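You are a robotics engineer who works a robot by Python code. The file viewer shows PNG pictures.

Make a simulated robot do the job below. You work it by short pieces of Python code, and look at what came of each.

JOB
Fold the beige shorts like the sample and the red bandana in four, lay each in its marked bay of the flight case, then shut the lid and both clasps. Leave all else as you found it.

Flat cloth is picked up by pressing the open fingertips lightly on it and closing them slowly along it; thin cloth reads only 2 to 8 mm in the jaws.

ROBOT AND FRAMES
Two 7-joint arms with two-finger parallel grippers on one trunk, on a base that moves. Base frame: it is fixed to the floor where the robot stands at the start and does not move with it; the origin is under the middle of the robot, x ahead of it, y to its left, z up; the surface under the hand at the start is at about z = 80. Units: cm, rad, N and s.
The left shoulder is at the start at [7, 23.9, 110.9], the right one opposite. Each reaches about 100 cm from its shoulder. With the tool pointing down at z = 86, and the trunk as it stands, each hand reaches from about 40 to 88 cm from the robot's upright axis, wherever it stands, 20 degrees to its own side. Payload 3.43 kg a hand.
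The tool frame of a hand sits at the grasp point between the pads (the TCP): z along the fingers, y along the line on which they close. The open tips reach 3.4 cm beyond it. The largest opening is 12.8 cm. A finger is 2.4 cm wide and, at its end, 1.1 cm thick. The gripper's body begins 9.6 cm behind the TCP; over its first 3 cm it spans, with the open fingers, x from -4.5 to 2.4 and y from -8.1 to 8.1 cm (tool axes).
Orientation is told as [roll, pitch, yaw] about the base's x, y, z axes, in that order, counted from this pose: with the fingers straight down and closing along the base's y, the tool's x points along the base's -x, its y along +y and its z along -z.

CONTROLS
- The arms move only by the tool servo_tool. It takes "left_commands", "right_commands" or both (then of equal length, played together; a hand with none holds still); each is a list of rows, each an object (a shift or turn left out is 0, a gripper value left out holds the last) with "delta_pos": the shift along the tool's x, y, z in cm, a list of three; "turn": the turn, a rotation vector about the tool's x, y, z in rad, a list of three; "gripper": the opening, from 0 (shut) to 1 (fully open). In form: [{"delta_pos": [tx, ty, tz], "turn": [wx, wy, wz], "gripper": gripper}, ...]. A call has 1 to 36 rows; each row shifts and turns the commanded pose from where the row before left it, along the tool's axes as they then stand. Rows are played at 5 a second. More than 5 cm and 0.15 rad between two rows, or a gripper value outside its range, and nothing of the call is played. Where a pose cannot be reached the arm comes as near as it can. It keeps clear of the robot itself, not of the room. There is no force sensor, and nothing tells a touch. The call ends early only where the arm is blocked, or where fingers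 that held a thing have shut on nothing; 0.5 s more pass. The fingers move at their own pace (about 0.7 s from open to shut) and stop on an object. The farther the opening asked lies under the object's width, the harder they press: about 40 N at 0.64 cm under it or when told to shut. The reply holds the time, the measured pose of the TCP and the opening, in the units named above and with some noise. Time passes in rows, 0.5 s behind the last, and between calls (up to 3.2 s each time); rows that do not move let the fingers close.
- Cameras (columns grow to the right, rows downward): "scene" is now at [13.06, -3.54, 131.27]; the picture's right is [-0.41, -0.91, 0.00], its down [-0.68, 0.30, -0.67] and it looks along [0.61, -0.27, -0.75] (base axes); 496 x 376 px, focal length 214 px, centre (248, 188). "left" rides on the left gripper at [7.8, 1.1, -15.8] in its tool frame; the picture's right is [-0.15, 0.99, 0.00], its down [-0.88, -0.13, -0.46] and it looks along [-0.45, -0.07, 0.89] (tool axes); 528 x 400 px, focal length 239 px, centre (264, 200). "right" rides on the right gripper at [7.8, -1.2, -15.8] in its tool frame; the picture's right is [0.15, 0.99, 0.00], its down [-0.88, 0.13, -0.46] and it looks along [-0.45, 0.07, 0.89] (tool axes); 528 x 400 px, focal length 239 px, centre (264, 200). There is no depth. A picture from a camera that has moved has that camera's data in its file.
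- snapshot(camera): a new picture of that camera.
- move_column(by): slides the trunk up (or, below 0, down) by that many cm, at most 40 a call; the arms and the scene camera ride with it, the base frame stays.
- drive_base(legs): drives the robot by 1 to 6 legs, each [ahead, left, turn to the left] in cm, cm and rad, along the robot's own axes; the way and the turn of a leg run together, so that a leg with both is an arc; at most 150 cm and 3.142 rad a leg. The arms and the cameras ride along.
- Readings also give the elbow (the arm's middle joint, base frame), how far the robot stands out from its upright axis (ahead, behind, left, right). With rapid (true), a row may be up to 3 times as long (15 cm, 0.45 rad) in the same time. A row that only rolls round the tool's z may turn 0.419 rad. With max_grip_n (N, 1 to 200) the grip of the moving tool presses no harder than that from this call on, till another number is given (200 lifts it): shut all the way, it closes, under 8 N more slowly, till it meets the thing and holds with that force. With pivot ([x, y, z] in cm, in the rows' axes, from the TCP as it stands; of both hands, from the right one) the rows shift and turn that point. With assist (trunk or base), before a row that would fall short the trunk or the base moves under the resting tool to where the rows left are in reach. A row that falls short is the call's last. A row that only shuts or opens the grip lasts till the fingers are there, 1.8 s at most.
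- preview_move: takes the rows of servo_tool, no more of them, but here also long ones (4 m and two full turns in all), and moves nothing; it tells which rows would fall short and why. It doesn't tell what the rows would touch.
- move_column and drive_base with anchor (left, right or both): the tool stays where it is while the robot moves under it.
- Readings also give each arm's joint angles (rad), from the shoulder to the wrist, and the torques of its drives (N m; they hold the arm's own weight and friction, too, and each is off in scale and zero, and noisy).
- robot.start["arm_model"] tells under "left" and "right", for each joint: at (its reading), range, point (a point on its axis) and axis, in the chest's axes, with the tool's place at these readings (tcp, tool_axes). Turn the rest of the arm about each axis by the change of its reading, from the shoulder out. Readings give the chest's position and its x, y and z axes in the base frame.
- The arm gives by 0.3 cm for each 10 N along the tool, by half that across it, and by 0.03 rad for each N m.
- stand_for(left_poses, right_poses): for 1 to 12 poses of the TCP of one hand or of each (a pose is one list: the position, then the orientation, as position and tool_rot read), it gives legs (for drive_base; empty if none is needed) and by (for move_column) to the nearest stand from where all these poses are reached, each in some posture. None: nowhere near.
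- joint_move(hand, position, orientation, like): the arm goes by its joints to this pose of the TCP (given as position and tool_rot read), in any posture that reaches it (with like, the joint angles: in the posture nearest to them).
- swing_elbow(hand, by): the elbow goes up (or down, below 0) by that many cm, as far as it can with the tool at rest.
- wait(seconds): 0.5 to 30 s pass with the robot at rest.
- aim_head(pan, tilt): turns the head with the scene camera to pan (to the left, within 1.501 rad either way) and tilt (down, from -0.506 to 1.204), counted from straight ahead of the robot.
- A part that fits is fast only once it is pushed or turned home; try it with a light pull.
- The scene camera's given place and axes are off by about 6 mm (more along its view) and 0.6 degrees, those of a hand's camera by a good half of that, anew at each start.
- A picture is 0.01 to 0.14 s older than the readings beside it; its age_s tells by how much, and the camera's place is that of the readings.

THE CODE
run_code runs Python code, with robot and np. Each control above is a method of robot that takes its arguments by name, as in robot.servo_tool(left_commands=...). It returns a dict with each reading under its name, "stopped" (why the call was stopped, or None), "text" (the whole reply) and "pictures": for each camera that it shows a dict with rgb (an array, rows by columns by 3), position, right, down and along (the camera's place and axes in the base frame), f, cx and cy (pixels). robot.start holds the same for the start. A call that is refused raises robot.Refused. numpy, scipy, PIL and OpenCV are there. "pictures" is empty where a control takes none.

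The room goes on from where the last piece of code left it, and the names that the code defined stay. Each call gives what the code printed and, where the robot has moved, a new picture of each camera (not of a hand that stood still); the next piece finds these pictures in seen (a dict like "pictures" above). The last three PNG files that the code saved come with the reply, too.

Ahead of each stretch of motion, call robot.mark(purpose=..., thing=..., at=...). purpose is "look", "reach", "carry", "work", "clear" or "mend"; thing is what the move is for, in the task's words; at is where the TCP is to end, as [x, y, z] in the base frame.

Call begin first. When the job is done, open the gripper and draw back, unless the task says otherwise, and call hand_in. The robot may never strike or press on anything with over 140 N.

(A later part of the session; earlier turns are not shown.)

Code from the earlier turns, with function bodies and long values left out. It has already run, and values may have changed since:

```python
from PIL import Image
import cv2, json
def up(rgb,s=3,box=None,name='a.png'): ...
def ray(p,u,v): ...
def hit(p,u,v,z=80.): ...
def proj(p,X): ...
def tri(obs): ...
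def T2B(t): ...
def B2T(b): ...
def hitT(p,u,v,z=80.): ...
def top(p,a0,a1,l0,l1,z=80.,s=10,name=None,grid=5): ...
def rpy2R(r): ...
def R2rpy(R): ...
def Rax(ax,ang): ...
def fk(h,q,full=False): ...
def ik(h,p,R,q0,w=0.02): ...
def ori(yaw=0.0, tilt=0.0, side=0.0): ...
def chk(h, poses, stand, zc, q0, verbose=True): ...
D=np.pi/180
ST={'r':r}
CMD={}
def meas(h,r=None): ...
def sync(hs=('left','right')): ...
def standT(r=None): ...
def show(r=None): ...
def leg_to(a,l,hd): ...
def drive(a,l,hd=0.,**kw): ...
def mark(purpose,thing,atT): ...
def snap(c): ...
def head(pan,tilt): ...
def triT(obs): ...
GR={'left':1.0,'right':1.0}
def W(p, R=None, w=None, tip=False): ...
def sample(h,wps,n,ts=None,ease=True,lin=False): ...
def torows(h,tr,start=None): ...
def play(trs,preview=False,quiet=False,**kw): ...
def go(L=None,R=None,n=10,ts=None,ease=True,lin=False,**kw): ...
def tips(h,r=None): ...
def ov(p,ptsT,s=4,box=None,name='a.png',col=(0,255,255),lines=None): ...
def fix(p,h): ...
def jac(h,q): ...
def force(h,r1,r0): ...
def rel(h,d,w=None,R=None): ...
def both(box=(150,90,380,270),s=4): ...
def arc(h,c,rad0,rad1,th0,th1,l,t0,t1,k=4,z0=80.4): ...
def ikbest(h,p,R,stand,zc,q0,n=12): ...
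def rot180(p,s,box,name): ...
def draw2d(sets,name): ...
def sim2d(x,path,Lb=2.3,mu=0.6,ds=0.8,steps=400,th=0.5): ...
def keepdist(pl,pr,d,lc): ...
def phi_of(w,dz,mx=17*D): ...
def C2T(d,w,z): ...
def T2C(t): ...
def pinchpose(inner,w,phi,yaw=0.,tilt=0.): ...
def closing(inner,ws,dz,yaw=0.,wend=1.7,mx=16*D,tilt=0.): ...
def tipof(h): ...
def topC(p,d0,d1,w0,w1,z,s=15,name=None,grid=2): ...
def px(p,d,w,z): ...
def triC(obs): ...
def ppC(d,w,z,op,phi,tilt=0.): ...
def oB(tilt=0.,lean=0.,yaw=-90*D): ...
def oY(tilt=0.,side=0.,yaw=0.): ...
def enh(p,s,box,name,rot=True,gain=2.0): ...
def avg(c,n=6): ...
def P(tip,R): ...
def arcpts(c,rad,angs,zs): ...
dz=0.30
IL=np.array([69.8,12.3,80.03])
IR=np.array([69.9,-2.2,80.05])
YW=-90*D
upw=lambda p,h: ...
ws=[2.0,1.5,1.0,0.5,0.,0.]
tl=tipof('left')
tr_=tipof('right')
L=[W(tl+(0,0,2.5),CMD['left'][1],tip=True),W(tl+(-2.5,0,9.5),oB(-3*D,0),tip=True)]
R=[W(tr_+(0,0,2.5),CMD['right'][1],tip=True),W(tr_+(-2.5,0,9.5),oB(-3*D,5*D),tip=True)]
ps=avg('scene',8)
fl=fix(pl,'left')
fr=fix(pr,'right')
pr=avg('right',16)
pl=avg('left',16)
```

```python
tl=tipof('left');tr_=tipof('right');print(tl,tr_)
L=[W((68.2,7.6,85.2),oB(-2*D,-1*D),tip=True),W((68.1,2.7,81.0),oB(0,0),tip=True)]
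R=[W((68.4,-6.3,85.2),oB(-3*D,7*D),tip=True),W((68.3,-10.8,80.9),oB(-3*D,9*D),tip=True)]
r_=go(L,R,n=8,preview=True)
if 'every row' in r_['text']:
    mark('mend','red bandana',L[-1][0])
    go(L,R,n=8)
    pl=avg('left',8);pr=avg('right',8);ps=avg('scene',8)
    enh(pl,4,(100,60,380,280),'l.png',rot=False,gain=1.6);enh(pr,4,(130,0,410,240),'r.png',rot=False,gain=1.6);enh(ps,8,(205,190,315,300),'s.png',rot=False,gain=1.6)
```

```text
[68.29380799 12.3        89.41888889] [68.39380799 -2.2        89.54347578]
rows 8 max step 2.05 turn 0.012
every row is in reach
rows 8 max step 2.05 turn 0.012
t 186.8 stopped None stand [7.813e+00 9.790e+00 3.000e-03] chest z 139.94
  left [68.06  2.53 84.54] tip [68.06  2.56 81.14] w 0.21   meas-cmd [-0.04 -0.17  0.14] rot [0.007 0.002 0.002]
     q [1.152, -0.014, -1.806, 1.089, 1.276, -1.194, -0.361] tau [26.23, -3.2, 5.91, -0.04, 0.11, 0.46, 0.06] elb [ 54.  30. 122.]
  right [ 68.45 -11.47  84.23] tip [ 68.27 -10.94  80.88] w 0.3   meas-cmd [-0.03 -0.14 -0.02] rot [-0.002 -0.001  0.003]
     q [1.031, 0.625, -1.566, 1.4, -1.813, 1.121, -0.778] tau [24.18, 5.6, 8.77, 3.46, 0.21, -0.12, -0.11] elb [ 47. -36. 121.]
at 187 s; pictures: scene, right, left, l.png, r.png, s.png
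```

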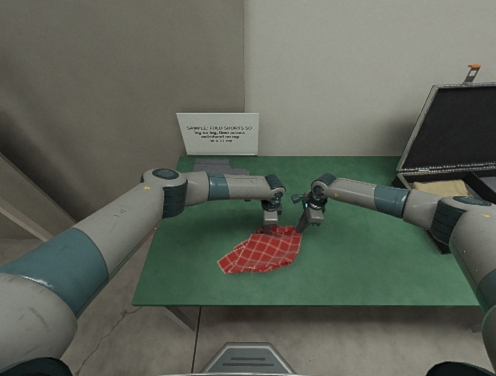

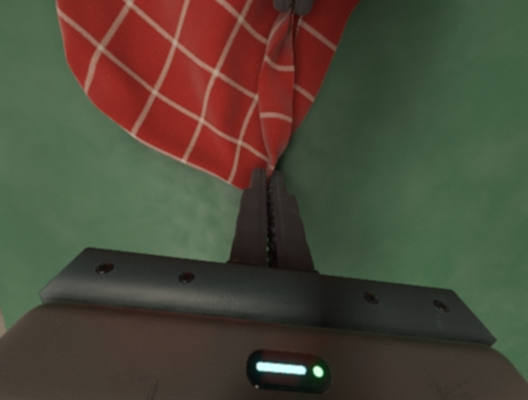

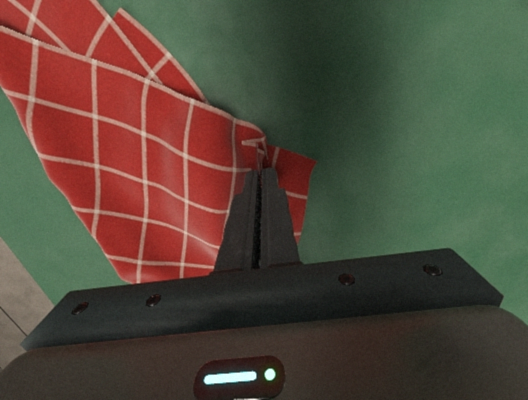

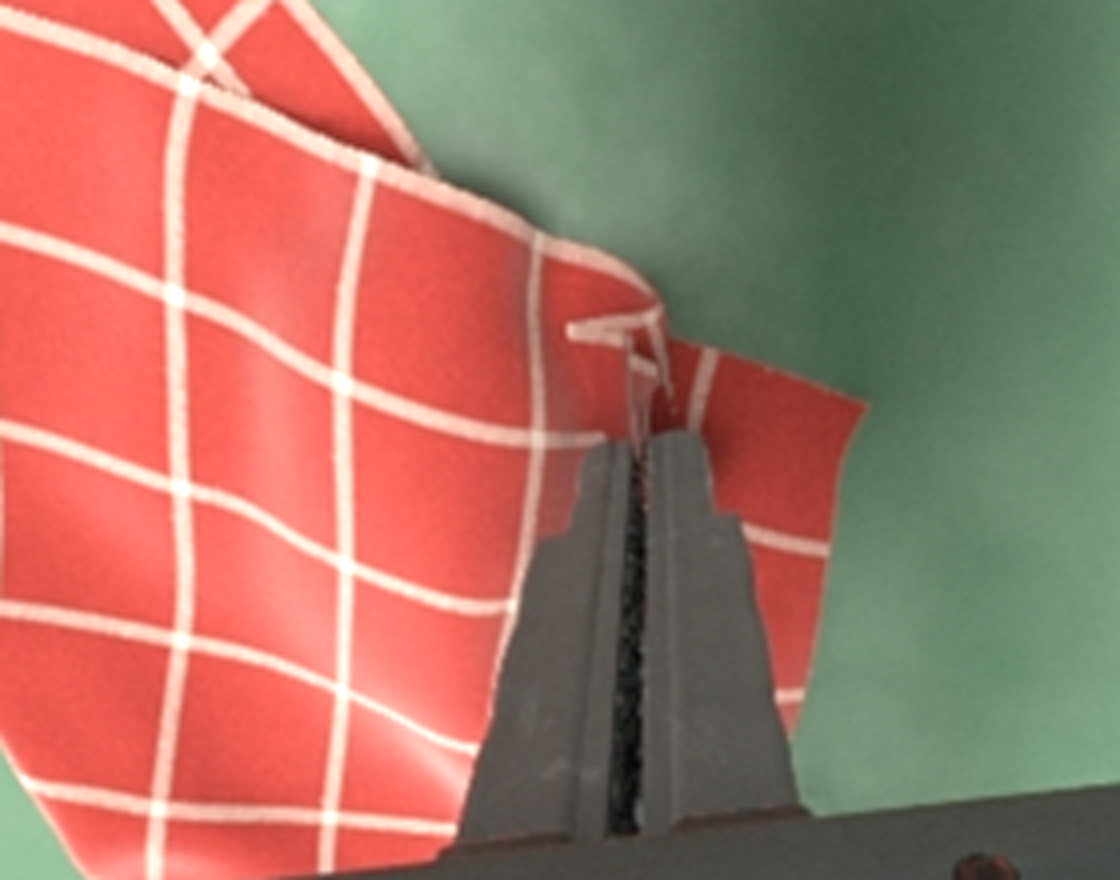

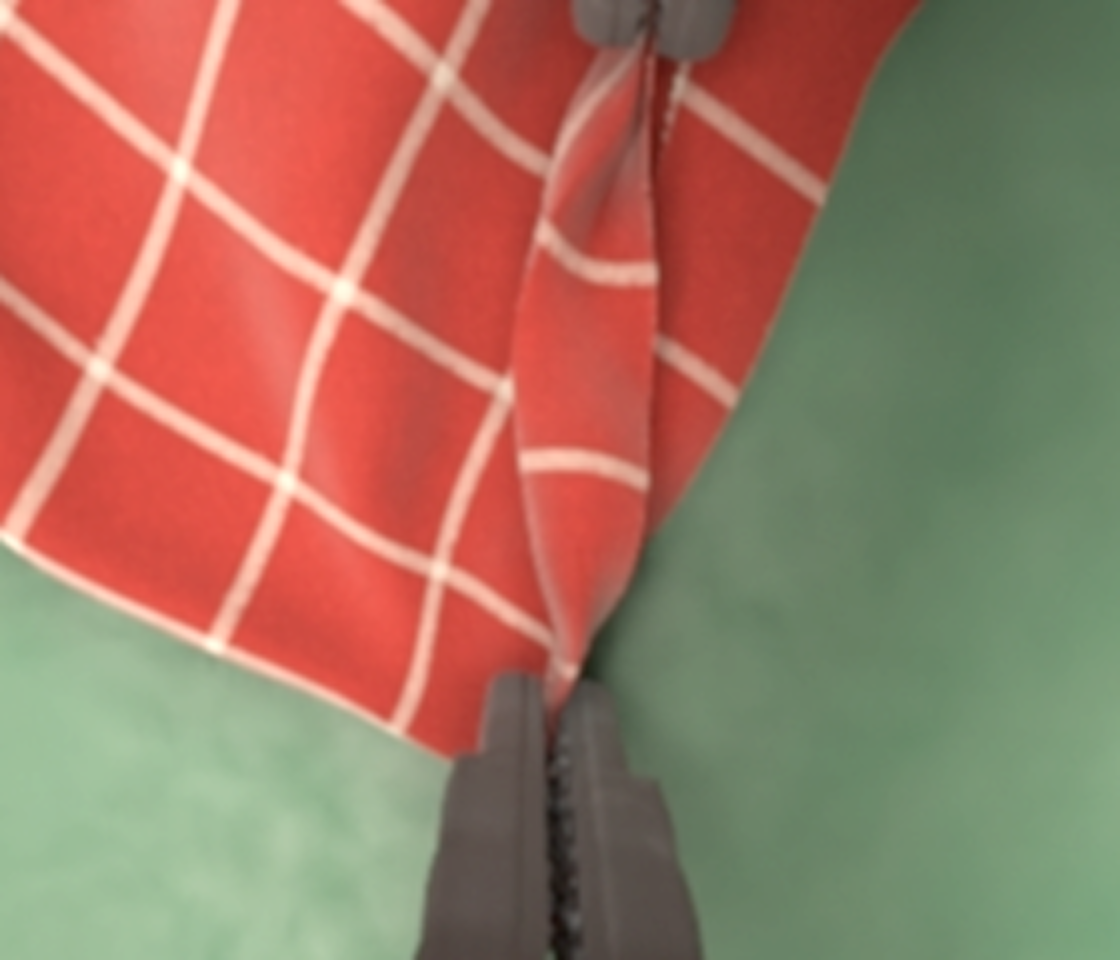

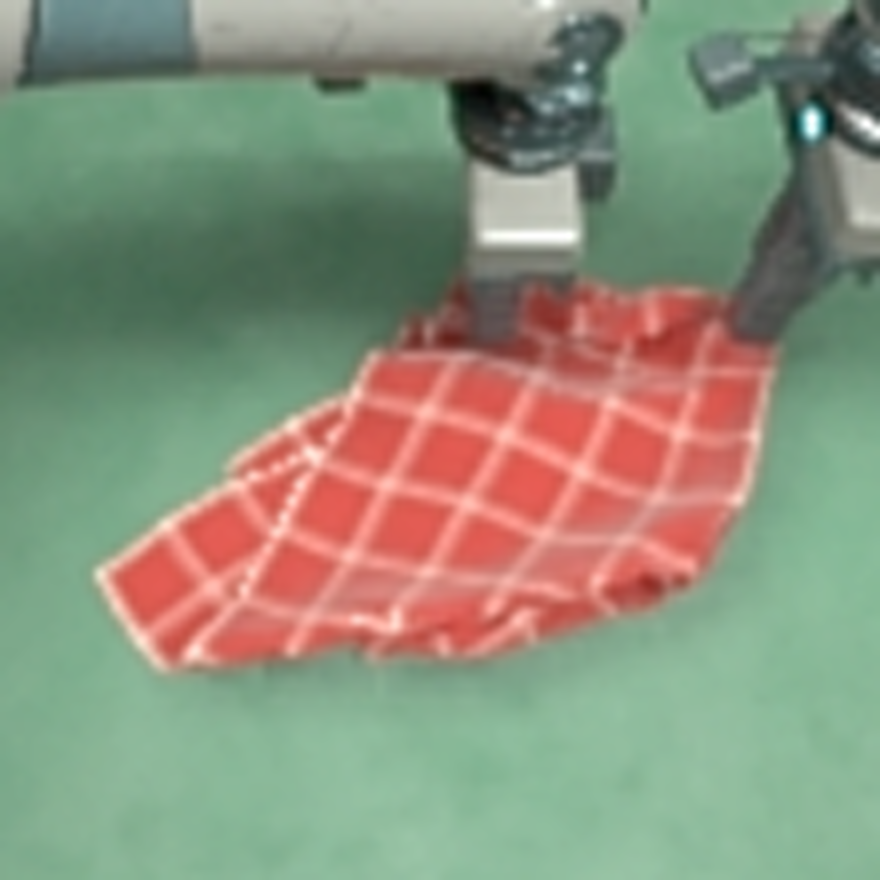

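```python
fl=fix(pl,'left');fr=fix(pr,'right')
a=top(fr,52,78,-16,18,z=80.3,s=20,grid=2);b=top(fl,52,78,-16,18,z=80.3,s=20,grid=2)
Image.fromarray(np.hstack([a,b])).save('t.png')
for nm,(u,v) in dict(K2=(866,406),e4=(828,548),e8=(803,697),s4=(710,350)).items(): print(nm,np.round(hitT(fl,100+u/4,60+v/4,80.2),1))
for nm,(u,v) in dict(e4=(826,200),e8=(735,405),x=(680,88)).items(): print(nm,np.round(hitT(fr,130+u/4,v/4,80.2),1))
top(ps,40,80,-20,25,z=80.5,s=20,grid=5,name='s.png');pass
```

```text
K2 [72.9  3.3 80.2]
e4 [71.8 -0.  80.2]
e8 [71.  -4.1 80.2]
s4 [69.6  5.  80.2]
e4 [71.9 -0.1 80.2]
e8 [71.  -3.9 80.2]
x [68.9  1.3 80.2]
at 187 s; pictures: t.png, s.png
```

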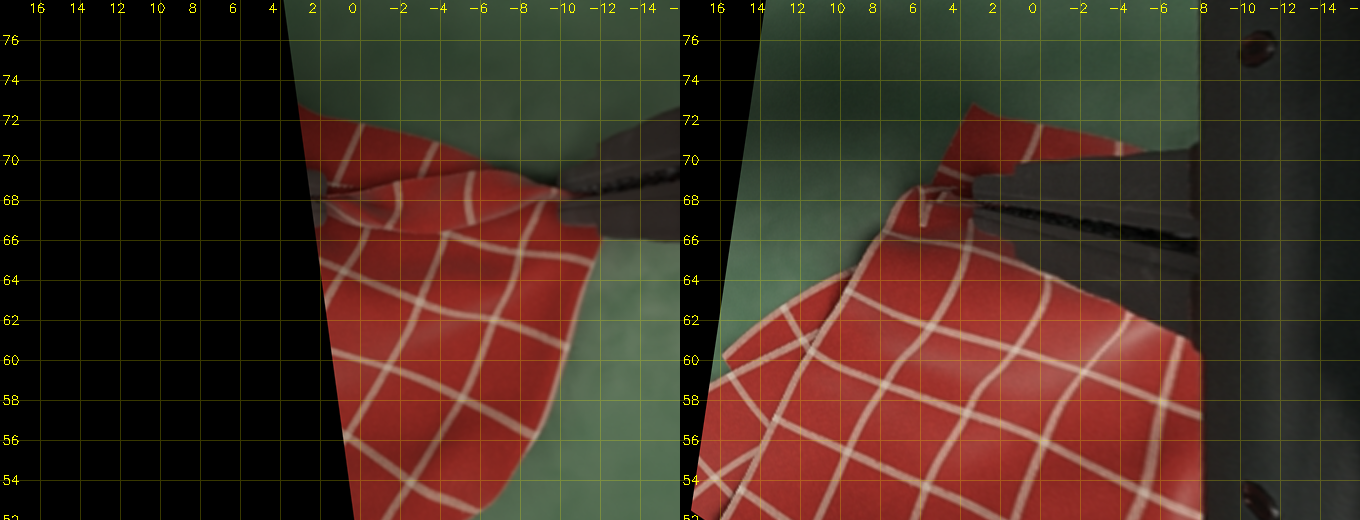

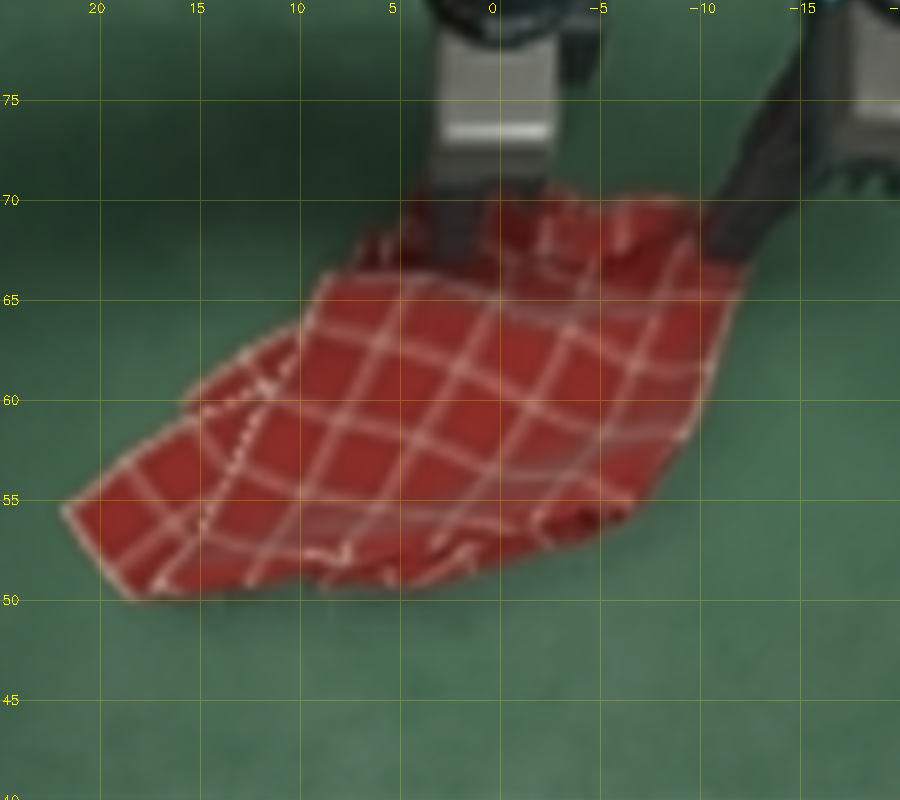

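```python
Rz=lambda t:Rax([0,0,1],t)
tl=tipof('left');tr_=tipof('right')
L=[W(tl+(0,0,0.3),CMD['left'][1],tip=True),W((66.0,3.8,85.5),Rz(-82*D)@oY(3*D),tip=True),W((58.5,7.5,90),Rz(-58*D)@oY(11*D),tip=True),W((54.5,9.5,91.5),Rz(-45*D)@oY(16*D),tip=True)]
R=[W(tr_+(0.3,-0.1,0.6),CMD['right'][1],3.0,tip=True),W((70.8,-11.3,86),oB(-3*D,9*D),4.0,tip=True),W((73.5,-5,88.5),oB(0,5*D,-101*D),5.5,tip=True),W((71.3,1.6,86.5),oB(0,0,-112*D),6.2,tip=True)]
ts=[2,5,9,13]
g0=dict(GR);GR['right']=2.6/12.8
tl_=sample('left',L,13,ts);tr2=sample('right',R,13,ts);GR.update(g0)
tl_=[(CMD['left'][0],CMD['left'][1],0.)]+tl_;tr2=[(CMD['right'][0],CMD['right'][1],2.6/12.8)]+tr2
r_=play({'left':tl_,'right':tr2},preview=True)
if 'every row' in r_['text']:
    mark('mend','red bandana',R[-1][0])
    play({'left':tl_,'right':tr2})
    pl=avg('left',6);pr=avg('right',8);ps=avg('scene',6)
    top(fix(pr,'right'),58,80,-14,14,z=80.2,s=30,grid=2,name='t.png');enh(ps,8,(205,190,315,300),'s.png',rot=False,gain=1.6)
```

```text
rows 14 max step 3.55 turn 0.141
every row is in reach
rows 14 max step 3.55 turn 0.141
t 190.4 stopped None stand [7.813e+00 9.790e+00 3.000e-03] chest z 139.98
  left [53.8  10.09 94.74] tip [54.45  9.45 91.47] w 0.21   meas-cmd [-0.04 -0.07 -0.03] rot [ 0.008  0.002 -0.001]
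     q [1.11, 0.41, -1.717, 2.086, 0.81, -1.349, 0.969] tau [23.63, 1.68, 7.54, 2.28, -0.27, 0.08, 0.14] elb [ 51.  48. 122.]
  right [71.24  1.49 89.85] tip [71.24  1.49 86.45] w 6.03   meas-cmd [-0.06 -0.11 -0.05] rot [ 0.002 -0.001  0.001]
     q [1.15, 0.353, -1.607, 1.379, -1.936, 1.321, -0.105] tau [27.59, 0.49, 9.42, 4.4, 0.03, -0.19, 0.01] elb [ 53. -26. 123.]
at 190 s; pictures: scene, right, left, t.png, s.png
```

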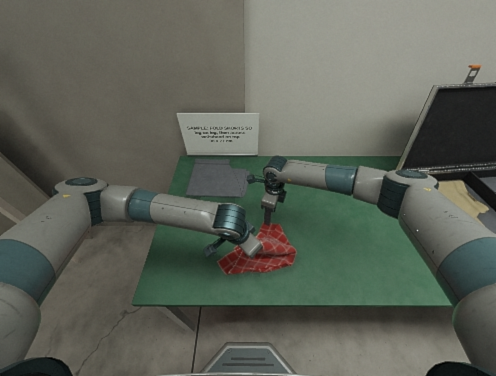

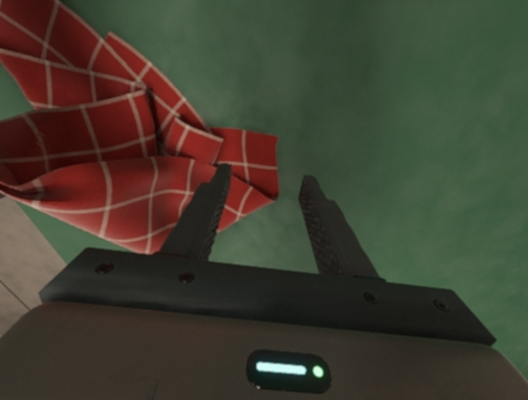

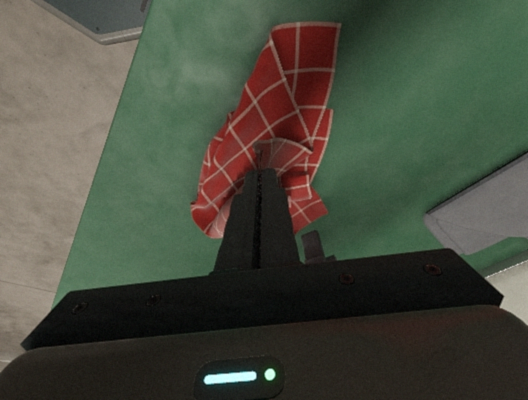

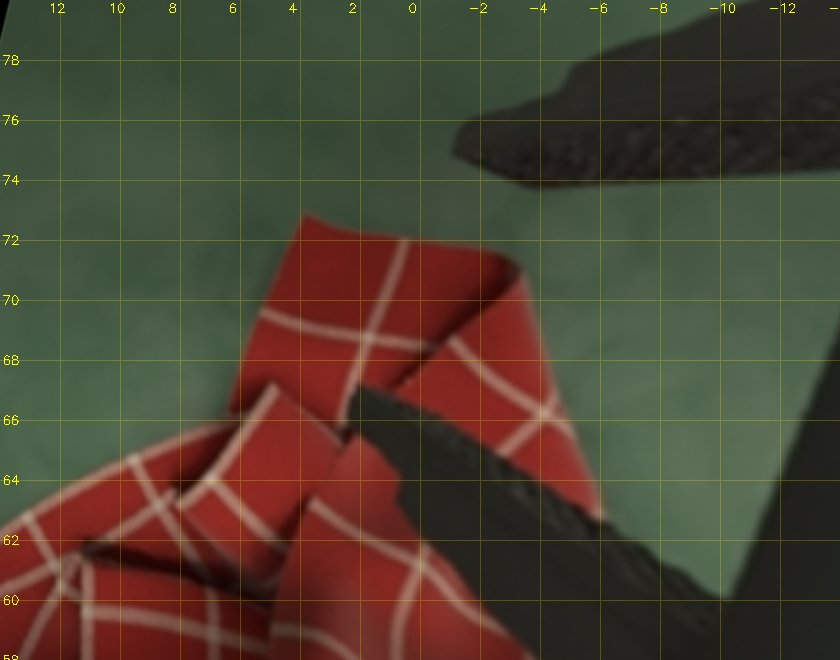

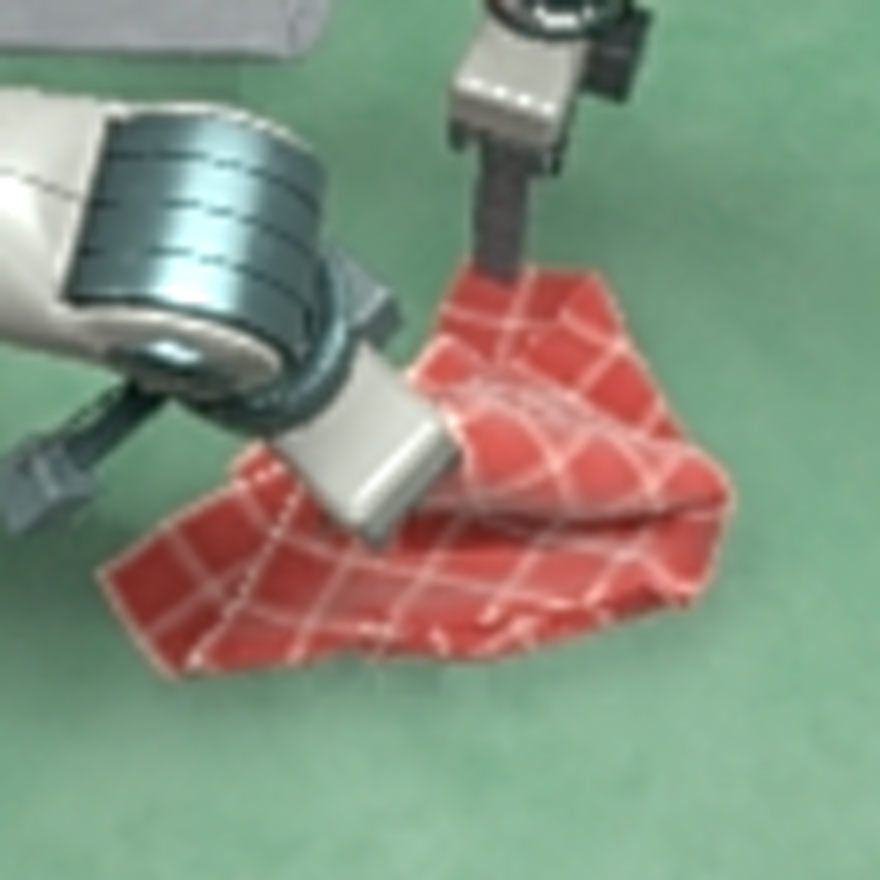

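```python
dz=0.13;YW=-108*D;IR=np.array([67.9,3.25,79.85]);w0=6.2
pR=pinchpose(IR,w0,phi_of(w0,dz),YW,0.)
rfree=ST['r']
mark('mend','red bandana',pR[0])
go(None,[upw(pR,2.0),upw(pR,0.6),pR],n=6,ts=[2.4,4.2,6])
print(force('right',ST['r'],rfree))
p0=avg('right',4);enh(p0,7,(170,100,340,230),'r0.png',rot=False,gain=1.8)
play({'right':closing(IR,[5.6,5.0,4.5,4.0,3.5,3.0,2.5],dz,YW,wend=2.5)})
print(force('right',ST['r'],rfree))
p0=avg('right',4);enh(p0,7,(170,100,340,230),'r1.png',rot=False,gain=1.8)
```

```text
rows 6 max step 2.58 turn 0.037
t 191.9 stopped None stand [7.813e+00 9.790e+00 3.000e-03] chest z 140.0
  left [53.73 10.1  94.79] tip [54.39  9.46 91.52] w 0.21   meas-cmd [-0.11 -0.06  0.02] rot [ 0.006  0.001 -0.002]
     q [1.11, 0.41, -1.717, 2.086, 0.81, -1.349, 0.967] tau [23.34, 0.97, 8.0, 2.27, -0.1, 0.31, 0.11] elb [ 51.  48. 122.]
  right [70.87  2.18 83.48] tip [70.81  2.21 80.08] w 6.03   meas-cmd [-0.04 -0.09  0.29] rot [ 0.002 -0.    -0.001]
     q [1.073, 0.288, -1.634, 1.218, -1.951, 1.229, -0.243] tau [24.46, -0.02, 7.19, 2.98, -0.06, -0.59, -0.05] elb [ 52. -23. 120.]
[-2.7 -1.6  8.9]
rows 7 max step 0.29 turn 0.005
t 194.7 stopped None stand [7.813e+00 9.790e+00 3.000e-03] chest z 139.99
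  left [53.77 10.1  94.77] tip [54.42  9.47 91.5 ] w 0.21   meas-cmd [-0.07 -0.06  0.  ] rot [ 0.008  0.002 -0.001]
     q [1.11, 0.41, -1.717, 2.086, 0.81, -1.349, 0.967] tau [23.22, -0.09, 7.78, 2.87, -0.04, 0.26, 0.14] elb [ 51.  48. 122.]
  right [69.21  2.83 83.49] tip [69.1   2.87 80.09] w 2.52   meas-cmd [-0.01  0.01  0.29] rot [ 0.    -0.006 -0.001]
     q [1.066, 0.298, -1.637, 1.271, -1.955, 1.241, -0.204] tau [24.35, 0.94, 7.27, 3.59, 0.1, -0.32, -0.06] elb [ 52. -23. 120.]
[-0.2 -0.1  6.5]
at 195 s; pictures: scene, right, r0.png, r1.png
```

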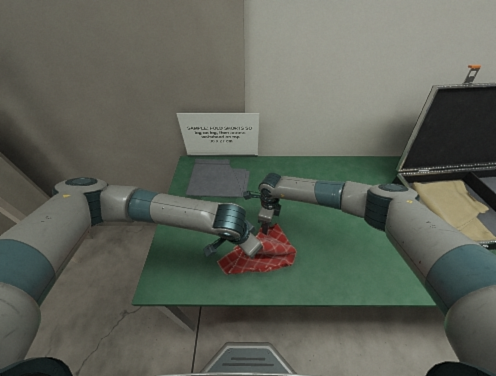

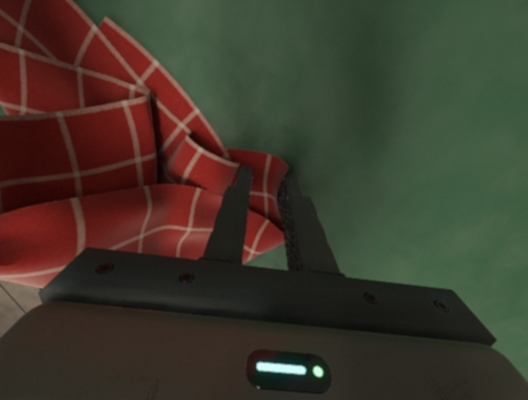

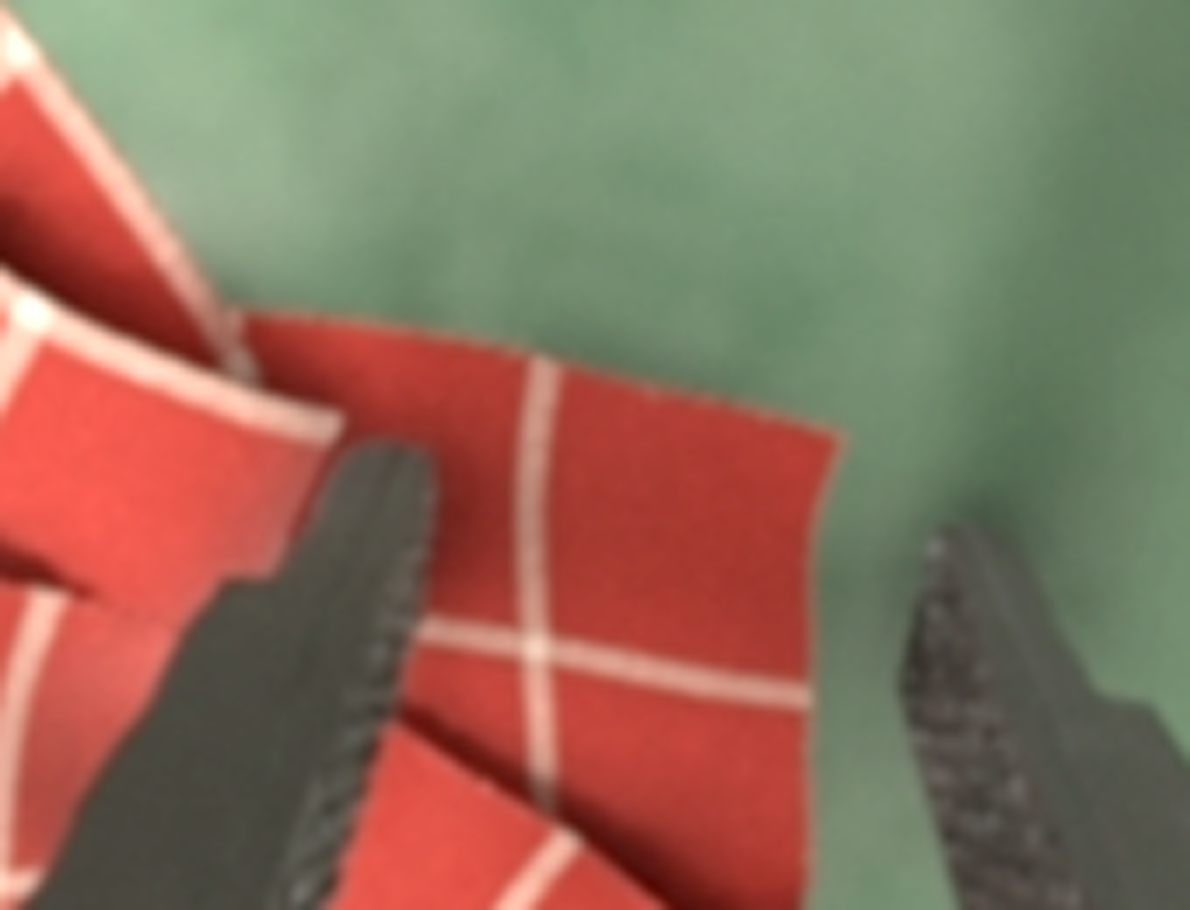

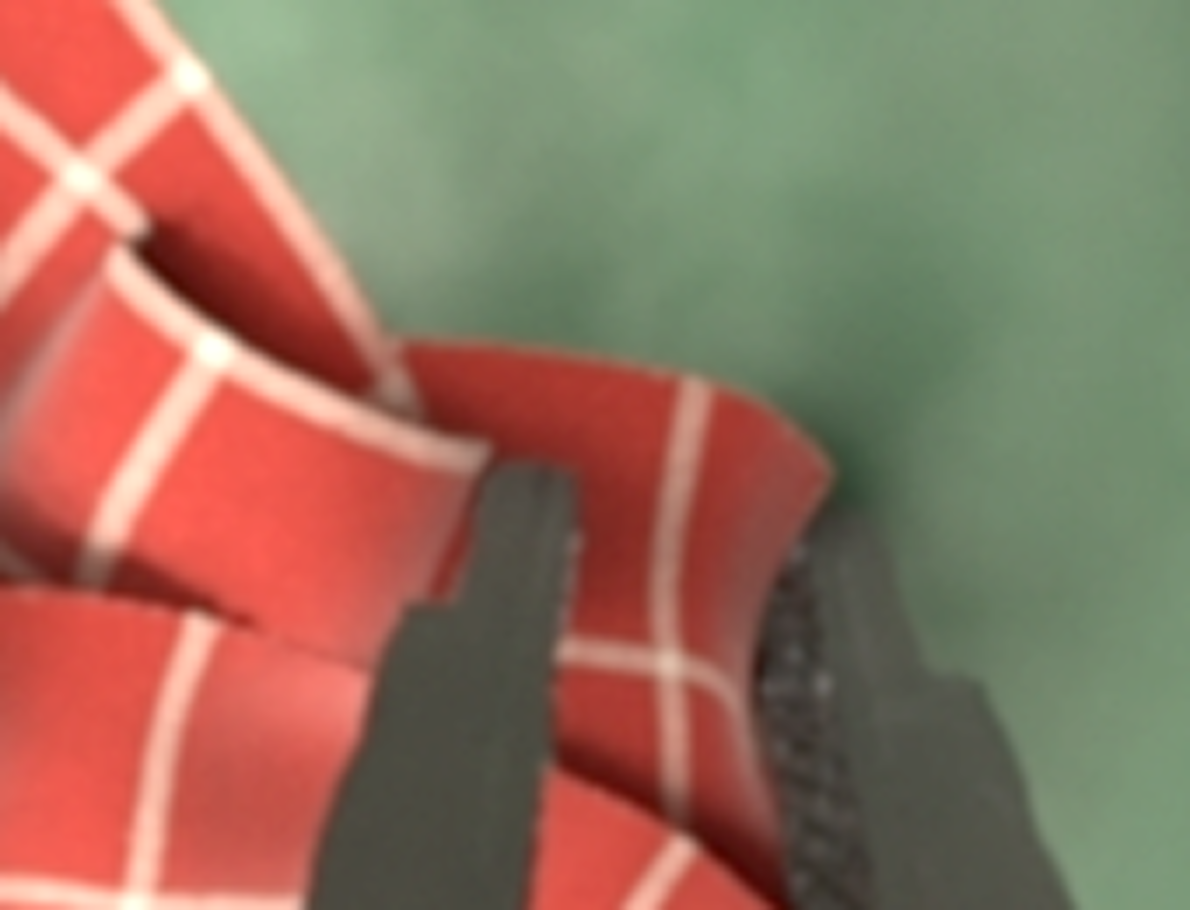

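```python
play({'right':closing(IR,[2.0,1.5,1.0,0.5,0.,0.],dz,YW,wend=1.6)})
p0=avg('right',4);enh(p0,7,(170,100,340,230),'r1.png',rot=False,gain=1.8)
r=ST['r'];ql=r['left_joint angles'];qr=r['right_joint angles']
for zc in(140,148):
  stand=tuple(standT())
  chk('left',[P((48,14,105),Rz(-20*D)@oY(14*D)),P((40.5,18,118.5),oY(10*D)),P((40.5,-4,100),oY(10*D)),P((40.5,16,81),oY(0*D))],stand,zc,ql)
  chk('right',[P((72,9,103),oB(0,0,-150*D)),P((74.5,18,118.5),oY(-5*D,0,-180*D)),P((74.5,-4,100),oY(-5*D,0,-180*D)),P((74.5,16,81),oY(-5*D,0,-180*D))],stand,zc,qr)
```

```text
rows 6 max step 0.22 turn 0.008
t 201.0 stopped None stand [7.813e+00 9.790e+00 3.000e-03] chest z 139.99
  left [53.77 10.1  94.77] tip [54.42  9.47 91.5 ] w 0.21   meas-cmd [-0.07 -0.06  0.  ] rot [ 0.008  0.002 -0.001]
     q [1.11, 0.41, -1.717, 2.084, 0.81, -1.347, 0.967] tau [23.86, 0.69, 7.89, 2.13, -0.05, 0.25, 0.11] elb [ 51.  48. 122.]
  right [68.87  2.92 83.61] tip [68.71  2.99 80.21] w 0.69   meas-cmd [ 0.03 -0.02  0.41] rot [ 0.003 -0.006 -0.   ]
     q [1.066, 0.3, -1.632, 1.272, -1.937, 1.246, -0.215] tau [21.66, 0.5, 6.41, 3.64, 0.37, -0.28, -0.01] elb [ 52. -23. 120.]
left [ 47.  14. 108.] err 0.00 [ 1.24  0.41 -1.56  2.45  1.04 -1.75  1.62] elbow [ 53.  48. 127.]
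left [ 40.  18. 122.] err 4.03 [ 1.66  0.33 -1.44  2.49  1.69 -1.7   2.17] elbow [ 56.  45. 144.]
left [ 40.  -4. 103.] err 0.00 [ 1.35 -0.17 -1.83  2.08  1.15 -1.61  2.29] elbow [ 55.  23. 130.]
left [40. 16. 84.] err 0.00 [ 1.15  0.32 -2.16  2.09  0.82 -1.22  2.03] elbow [ 52.  45. 122.]
right [ 72.   9. 106.] err 0.00 [ 1.33  0.24 -1.47  1.43 -1.81  1.58  0.66] elbow [ 56. -21. 130.]
right [ 75.  18. 122.] err 0.00 [ 1.54 -0.04 -1.35  1.03 -1.63  1.79  1.07] elbow [ 58.  -9. 140.]
right [ 75.  -4. 103.] err 0.00 [ 1.28  0.42 -1.43  1.35 -1.76  1.58  0.92] elbow [ 54. -29. 129.]
right [75. 16. 84.] err 0.01 [ 1.08 -0.2  -1.53  0.47 -1.87  1.28  0.71] elbow [ 52.  -2. 121.]
left [ 47.  14. 108.] err 0.00 [ 1.06  0.44 -1.63  2.36  0.81 -1.69  1.52] elbow [ 50.  49. 128.]
left [ 40.  18. 122.] err 4.31 [ 1.51  0.32 -1.63  2.49  1.42 -1.67  2.17] elbow [ 56.  44. 145.]
left [ 40.  -4. 103.] err 0.00 [ 1.19 -0.15 -1.93  1.98  0.97 -1.57  2.22] elbow [ 53.  24. 132.]
left [40. 16. 84.] err 0.00 [ 1.03  0.3  -2.2   1.89  0.74 -1.12  1.97] elbow [ 50.  44. 125.]
right [ 72.   9. 106.] err 0.00 [ 1.22  0.22 -1.5   1.35 -1.9   1.49  0.61] elbow [ 55. -20. 134.]
right [ 75.  18. 122.] err 0.00 [ 1.42 -0.03 -1.36  1.04 -1.73  1.72  1.06] elbow [ 57.  -9. 142.]
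right [ 75.  -4. 103.] err 0.00 [ 1.17  0.39 -1.44  1.25 -1.85  1.49  0.86] elbow [ 53. -27. 133.]
right [75. 16. 84.] err 2.38 [ 0.98 -0.31 -1.52  0.17 -1.87  1.1   0.54] elbow [ 48.   2. 126.]
at 201 s; pictures: scene, right, r1.png
```

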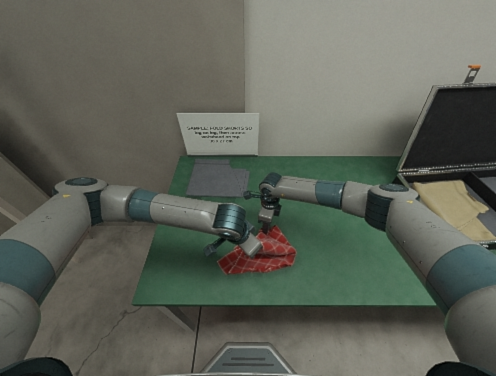

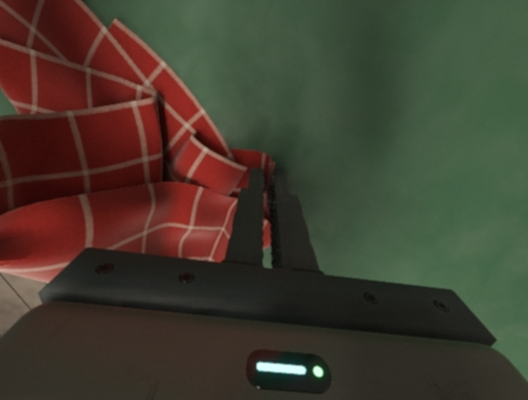

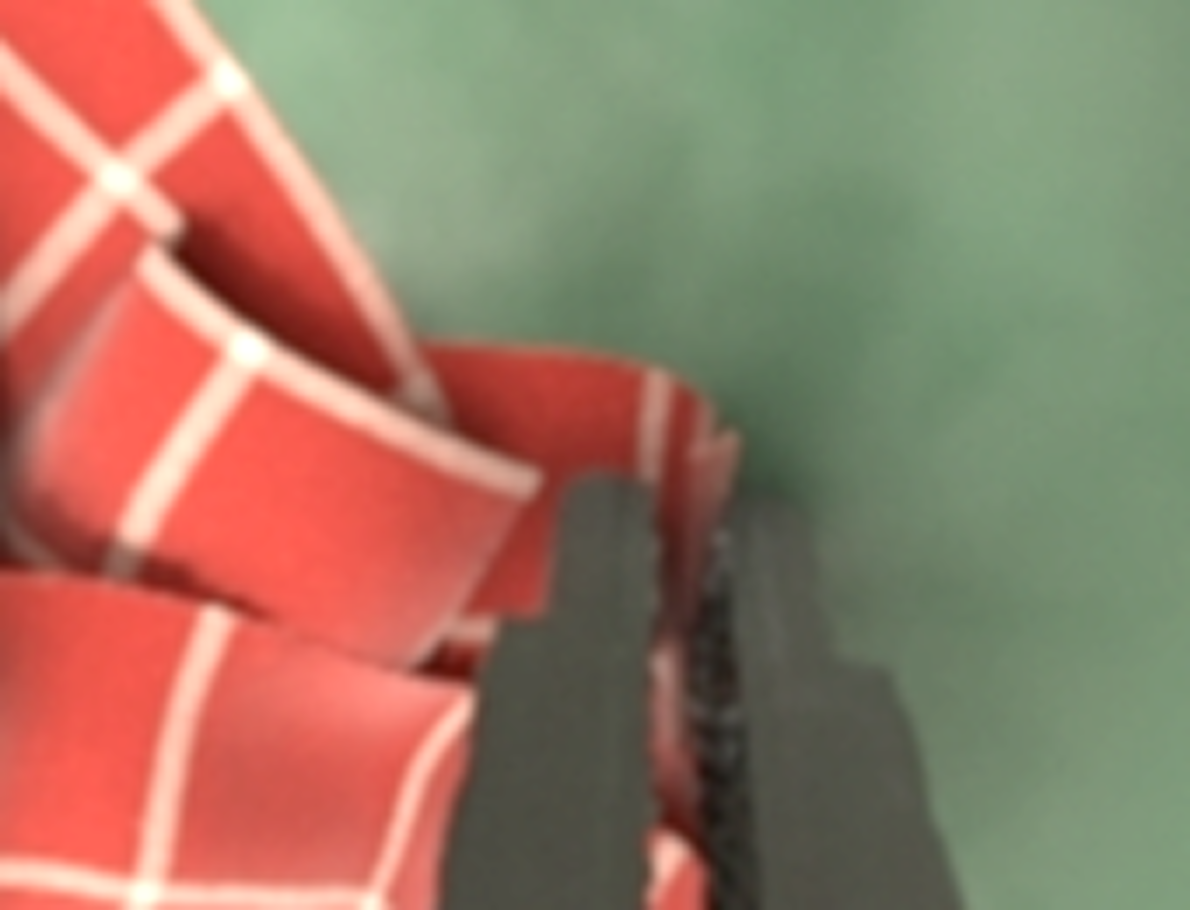

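```python
tr_=tipof('right')
L=[W((54.0,9.7,93),Rz(-44*D)@oY(15*D),tip=True),W((49.5,12,103),Rz(-24*D)@oY(8*D),tip=True),W((43.5,15,113),Rz(-7*D)@oY(0*D),tip=True),W((40.4,17.5,119),oY(-5*D),tip=True)]
R=[W(tr_+(0,0,3.5),CMD['right'][1],tip=True),W((70.5,7,97),oB(0,0,-138*D),tip=True),W((72.8,13.5,111),oB(0,0,-168*D),tip=True),W((73.9,17.5,119),oB(0,0,-180*D),tip=True)]
ts=[3.5,17,32,42]
r_=go(L,R,n=18,ts=ts,preview=True)
if 'every row' in r_['text']:
    mark('mend','red bandana',R[-1][0])
    go(L,R,n=18,ts=ts)
    ps=avg('scene',6);enh(ps,5,(130,130,330,330),'s.png',rot=False,gain=1.6)
```

```text
rows 18 max step 3.29 turn 0.117
every row is in reach
rows 18 max step 3.29 turn 0.117
t 205.8 stopped None stand [7.813e+00 9.790e+00 3.000e-03] chest z 140.0
  left [ 40.66  17.43 122.37] tip [ 40.36  17.42 118.98] w 0.21   meas-cmd [-0.04 -0.07 -0.02] rot [-0.002 -0.     0.   ]
     q [1.555, 0.401, -1.325, 2.477, 1.824, -1.688, 2.096] tau [22.94, 0.65, 6.7, -2.84, 0.27, 0.12, 0.15] elb [ 56.  48. 140.]
  right [ 73.87  17.37 122.37] tip [ 73.87  17.37 118.97] w 0.21   meas-cmd [-0.03 -0.13 -0.03] rot [ 0.     0.    -0.002]
     q [1.566, 0.038, -1.375, 1.237, -1.644, 1.752, 1.196] tau [30.26, 1.11, 10.11, 2.35, 0.13, -0.04, 0.0] elb [ 58. -12. 140.]
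at 206 s; pictures: scene, right, left, s.png
```

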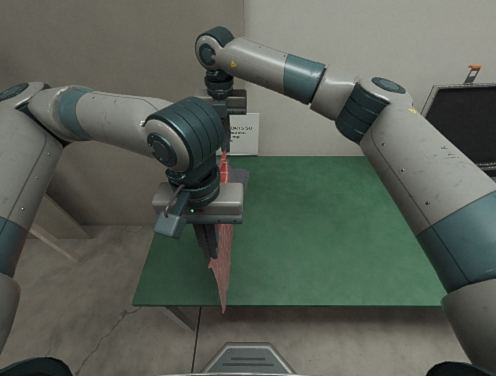

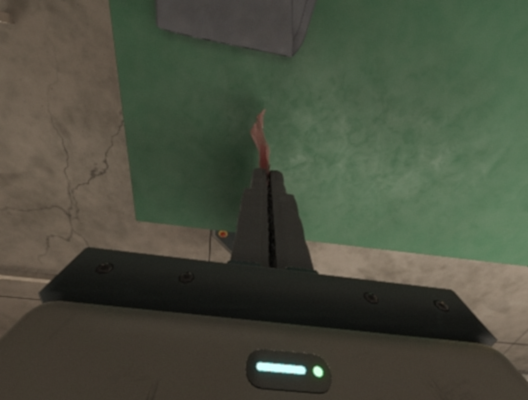

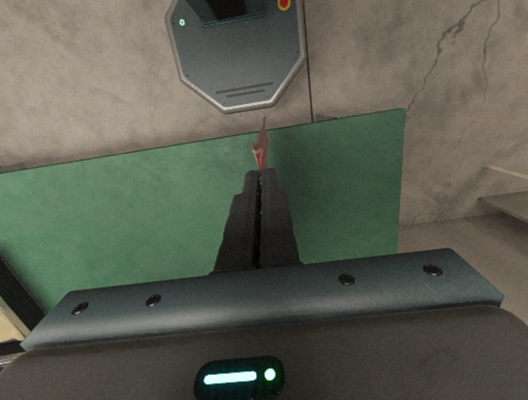

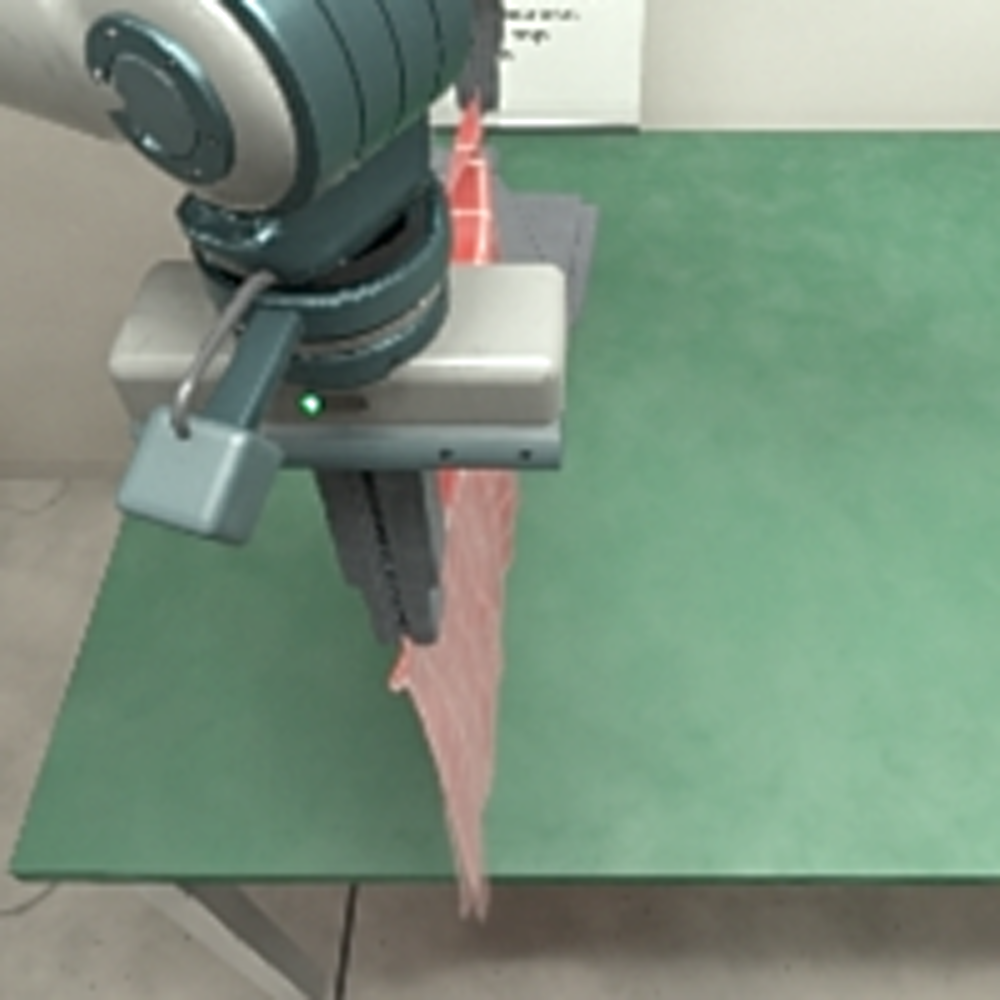

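```python
ps=avg('scene',10);pl=avg('left',10);pr=avg('right',10)
A=cv2.resize(np.ascontiguousarray(pl['rgb'][105:185,230:290]),None,fx=10,fy=10,interpolation=cv2.INTER_CUBIC)
B=cv2.resize(np.ascontiguousarray(pr['rgb'][105:185,230:290]),None,fx=10,fy=10,interpolation=cv2.INTER_CUBIC)
C=cv2.resize(np.ascontiguousarray(ps['rgb'][245:325,190:250]),None,fx=10,fy=10,interpolation=cv2.INTER_CUBIC)
Image.fromarray(np.clip(np.hstack([A,B,C])*1.5,0,255).astype(np.uint8)).save('h.png')
# front edge from left camera
g=pl['rgb'].astype(float);gr=g[...,1]-g[...,0]
for u in (60,120,180,220,300,350,390):
    col=gr[90:200,u-2:u+3].mean(1);k=np.argmax(col>(col[-10:].mean()+col[:5].mean())/2);print(u,90+k,np.round(hitT(pl,u,90+k-0.5),1),np.round(hitT(fix(pl,'left'),u,90+k-0.5),1))
g=ps['rgb'].astype(float);gr=g[...,1]-g[...,0]
for u in (160,200,250,300):
    print(u,np.round(g[300:310,u,1]),np.round(hitT(ps,u,304),1))
```

```text
60 164 [ 40.6 -35.4  80. ] [ 40.2 -34.6  80. ]
120 154 [ 40.3 -19.3  80. ] [ 40.  -18.5  80. ]
180 144 [40.1 -3.8 80. ] [39.8 -3.1 80. ]
220 138 [40.1  6.2 80. ] [39.8  6.8 80. ]
300 124 [39.6 25.5 80. ] [39.3 26.1 80. ]
350 116 [39.5 37.1 80. ] [39.2 37.6 80. ]
390 110 [39.6 46.2 80. ] [39.2 46.7 80. ]
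160 [76. 76. 77. 78. 69. 42. 55. 80. 78. 77.] [39.9 39.7 80. ]
200 [69. 69. 70. 71. 66. 43. 36. 24. 20. 19.] [40.  26.2 80. ]
250 [94. 94. 95. 98. 94. 48. 37. 40. 38. 38.] [40.   9.4 80. ]
300 [108. 110. 110. 112. 111.  60.  47.  44.  42.  43.] [40.1 -7.5 80. ]
at 208 s; pictures: h.png
```

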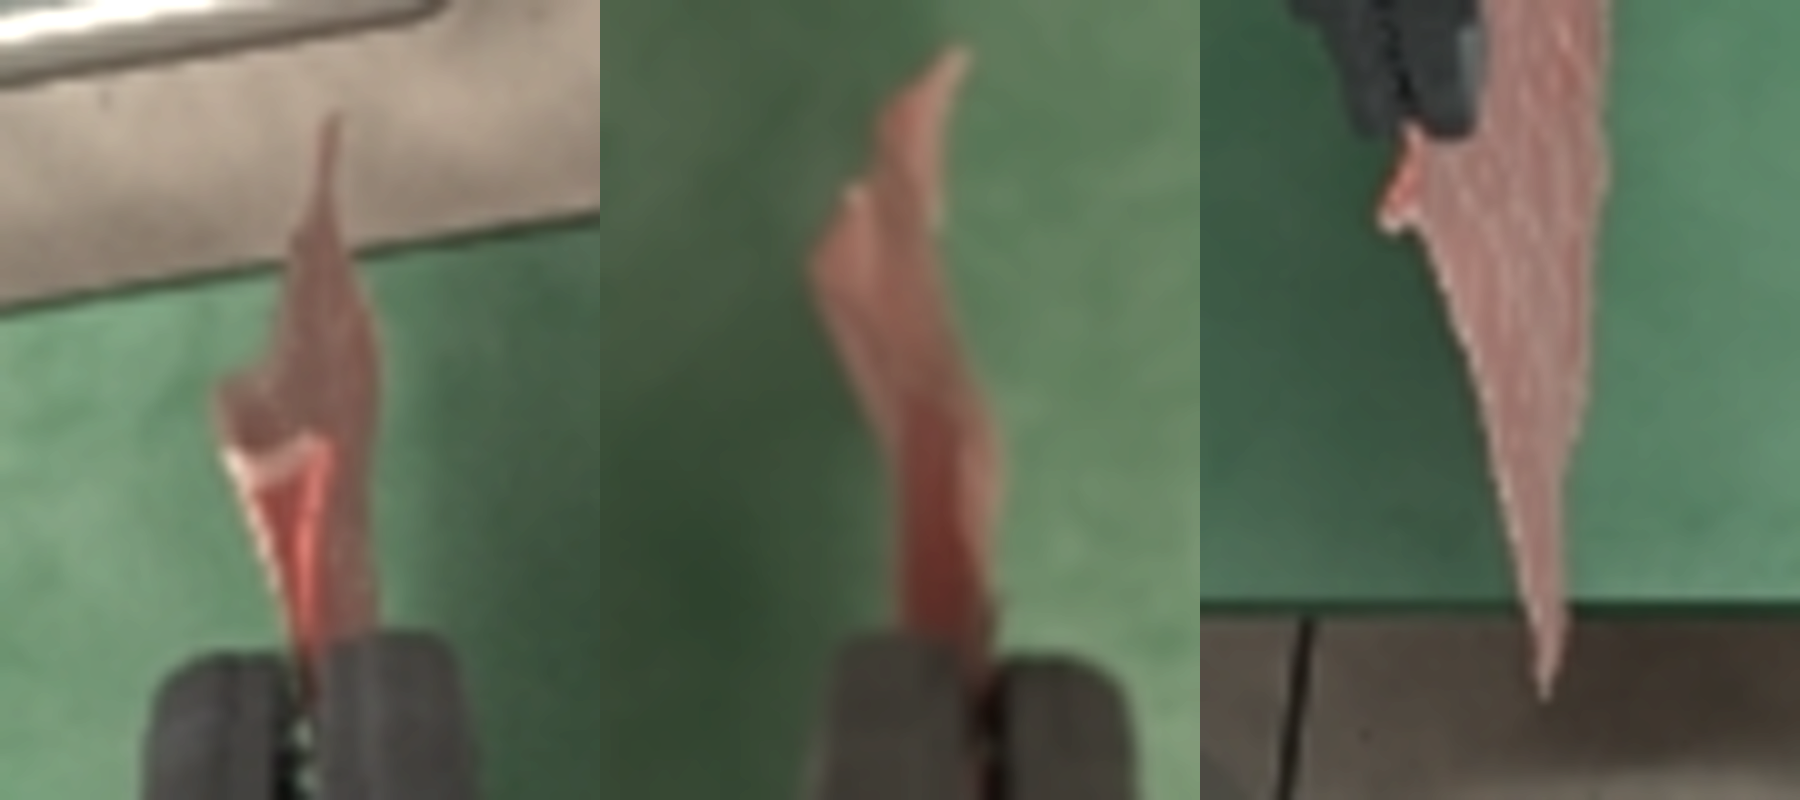

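```python
print(triT([(pl,263.1,115.8),(ps,224.1,314.6)]))
for z in(82,83,84): print(z,np.round(hitT(pl,263.1,115.8,z),1),np.round(hitT(ps,224.1,314.6,z),1),np.round(hitT(pr,230+36.3-.4,105+4.7-.4,z),1))
# 2D sim: x = lateral coordinate (+ = left), shifted for drawing
ds=0.8;N=46
x0=np.c_[np.full(N,77.5),39-ds*(N-1.5)+ds*np.arange(N)]
def Z(path,Lb):
    return sim2d(x0,[(a+60,z,t) for a,z,t in path],Lb=Lb,steps=300)
path=[(17.5,39,90),(13,34.5,90),(4,25.5,90),(-4,17.5,90),(-4.5,15,90),(2,8.5,90),(8.5,1.5,90)]
sets=[Z(path,Lb) for Lb in (1.7,2.3)]
draw2d(sets,'sim.png')
for s in sets: print([ (round(o[0,0]-60,1),round(o[:,0].min()-60,1)) for o in s])
```

```text
(array([36.4, 17.4, 83. ]), [[np.float64(0.6), np.float64(-0.7)], [np.float64(0.5), np.float64(-0.5)]])
82 [36.6 17.2 82. ] [36.5 17.7 82. ] [75.3 17.2 82. ]
83 [36.6 17.3 83. ] [36.3 17.6 83. ] [75.4 17.2 83. ]
84 [36.5 17.3 84. ] [36.1 17.5 84. ] [75.5 17.2 84. ]
[(np.float64(17.7), np.float64(13.0)), (np.float64(17.8), np.float64(3.9)), (np.float64(19.1), np.float64(-4.0)), (np.float64(19.1), np.float64(-4.5)), (np.float64(19.2), np.float64(-4.5)), (np.float64(19.4), np.float64(-3.1))]
[(np.float64(17.7), np.float64(13.0)), (np.float64(18.0), np.float64(4.0)), (np.float64(19.3), np.float64(-4.0)), (np.float64(19.3), np.float64(-4.5)), (np.float64(19.4), np.float64(-4.7)), (np.float64(19.4), np.float64(-2.9))]
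at 208 s; pictures: sim.png
```

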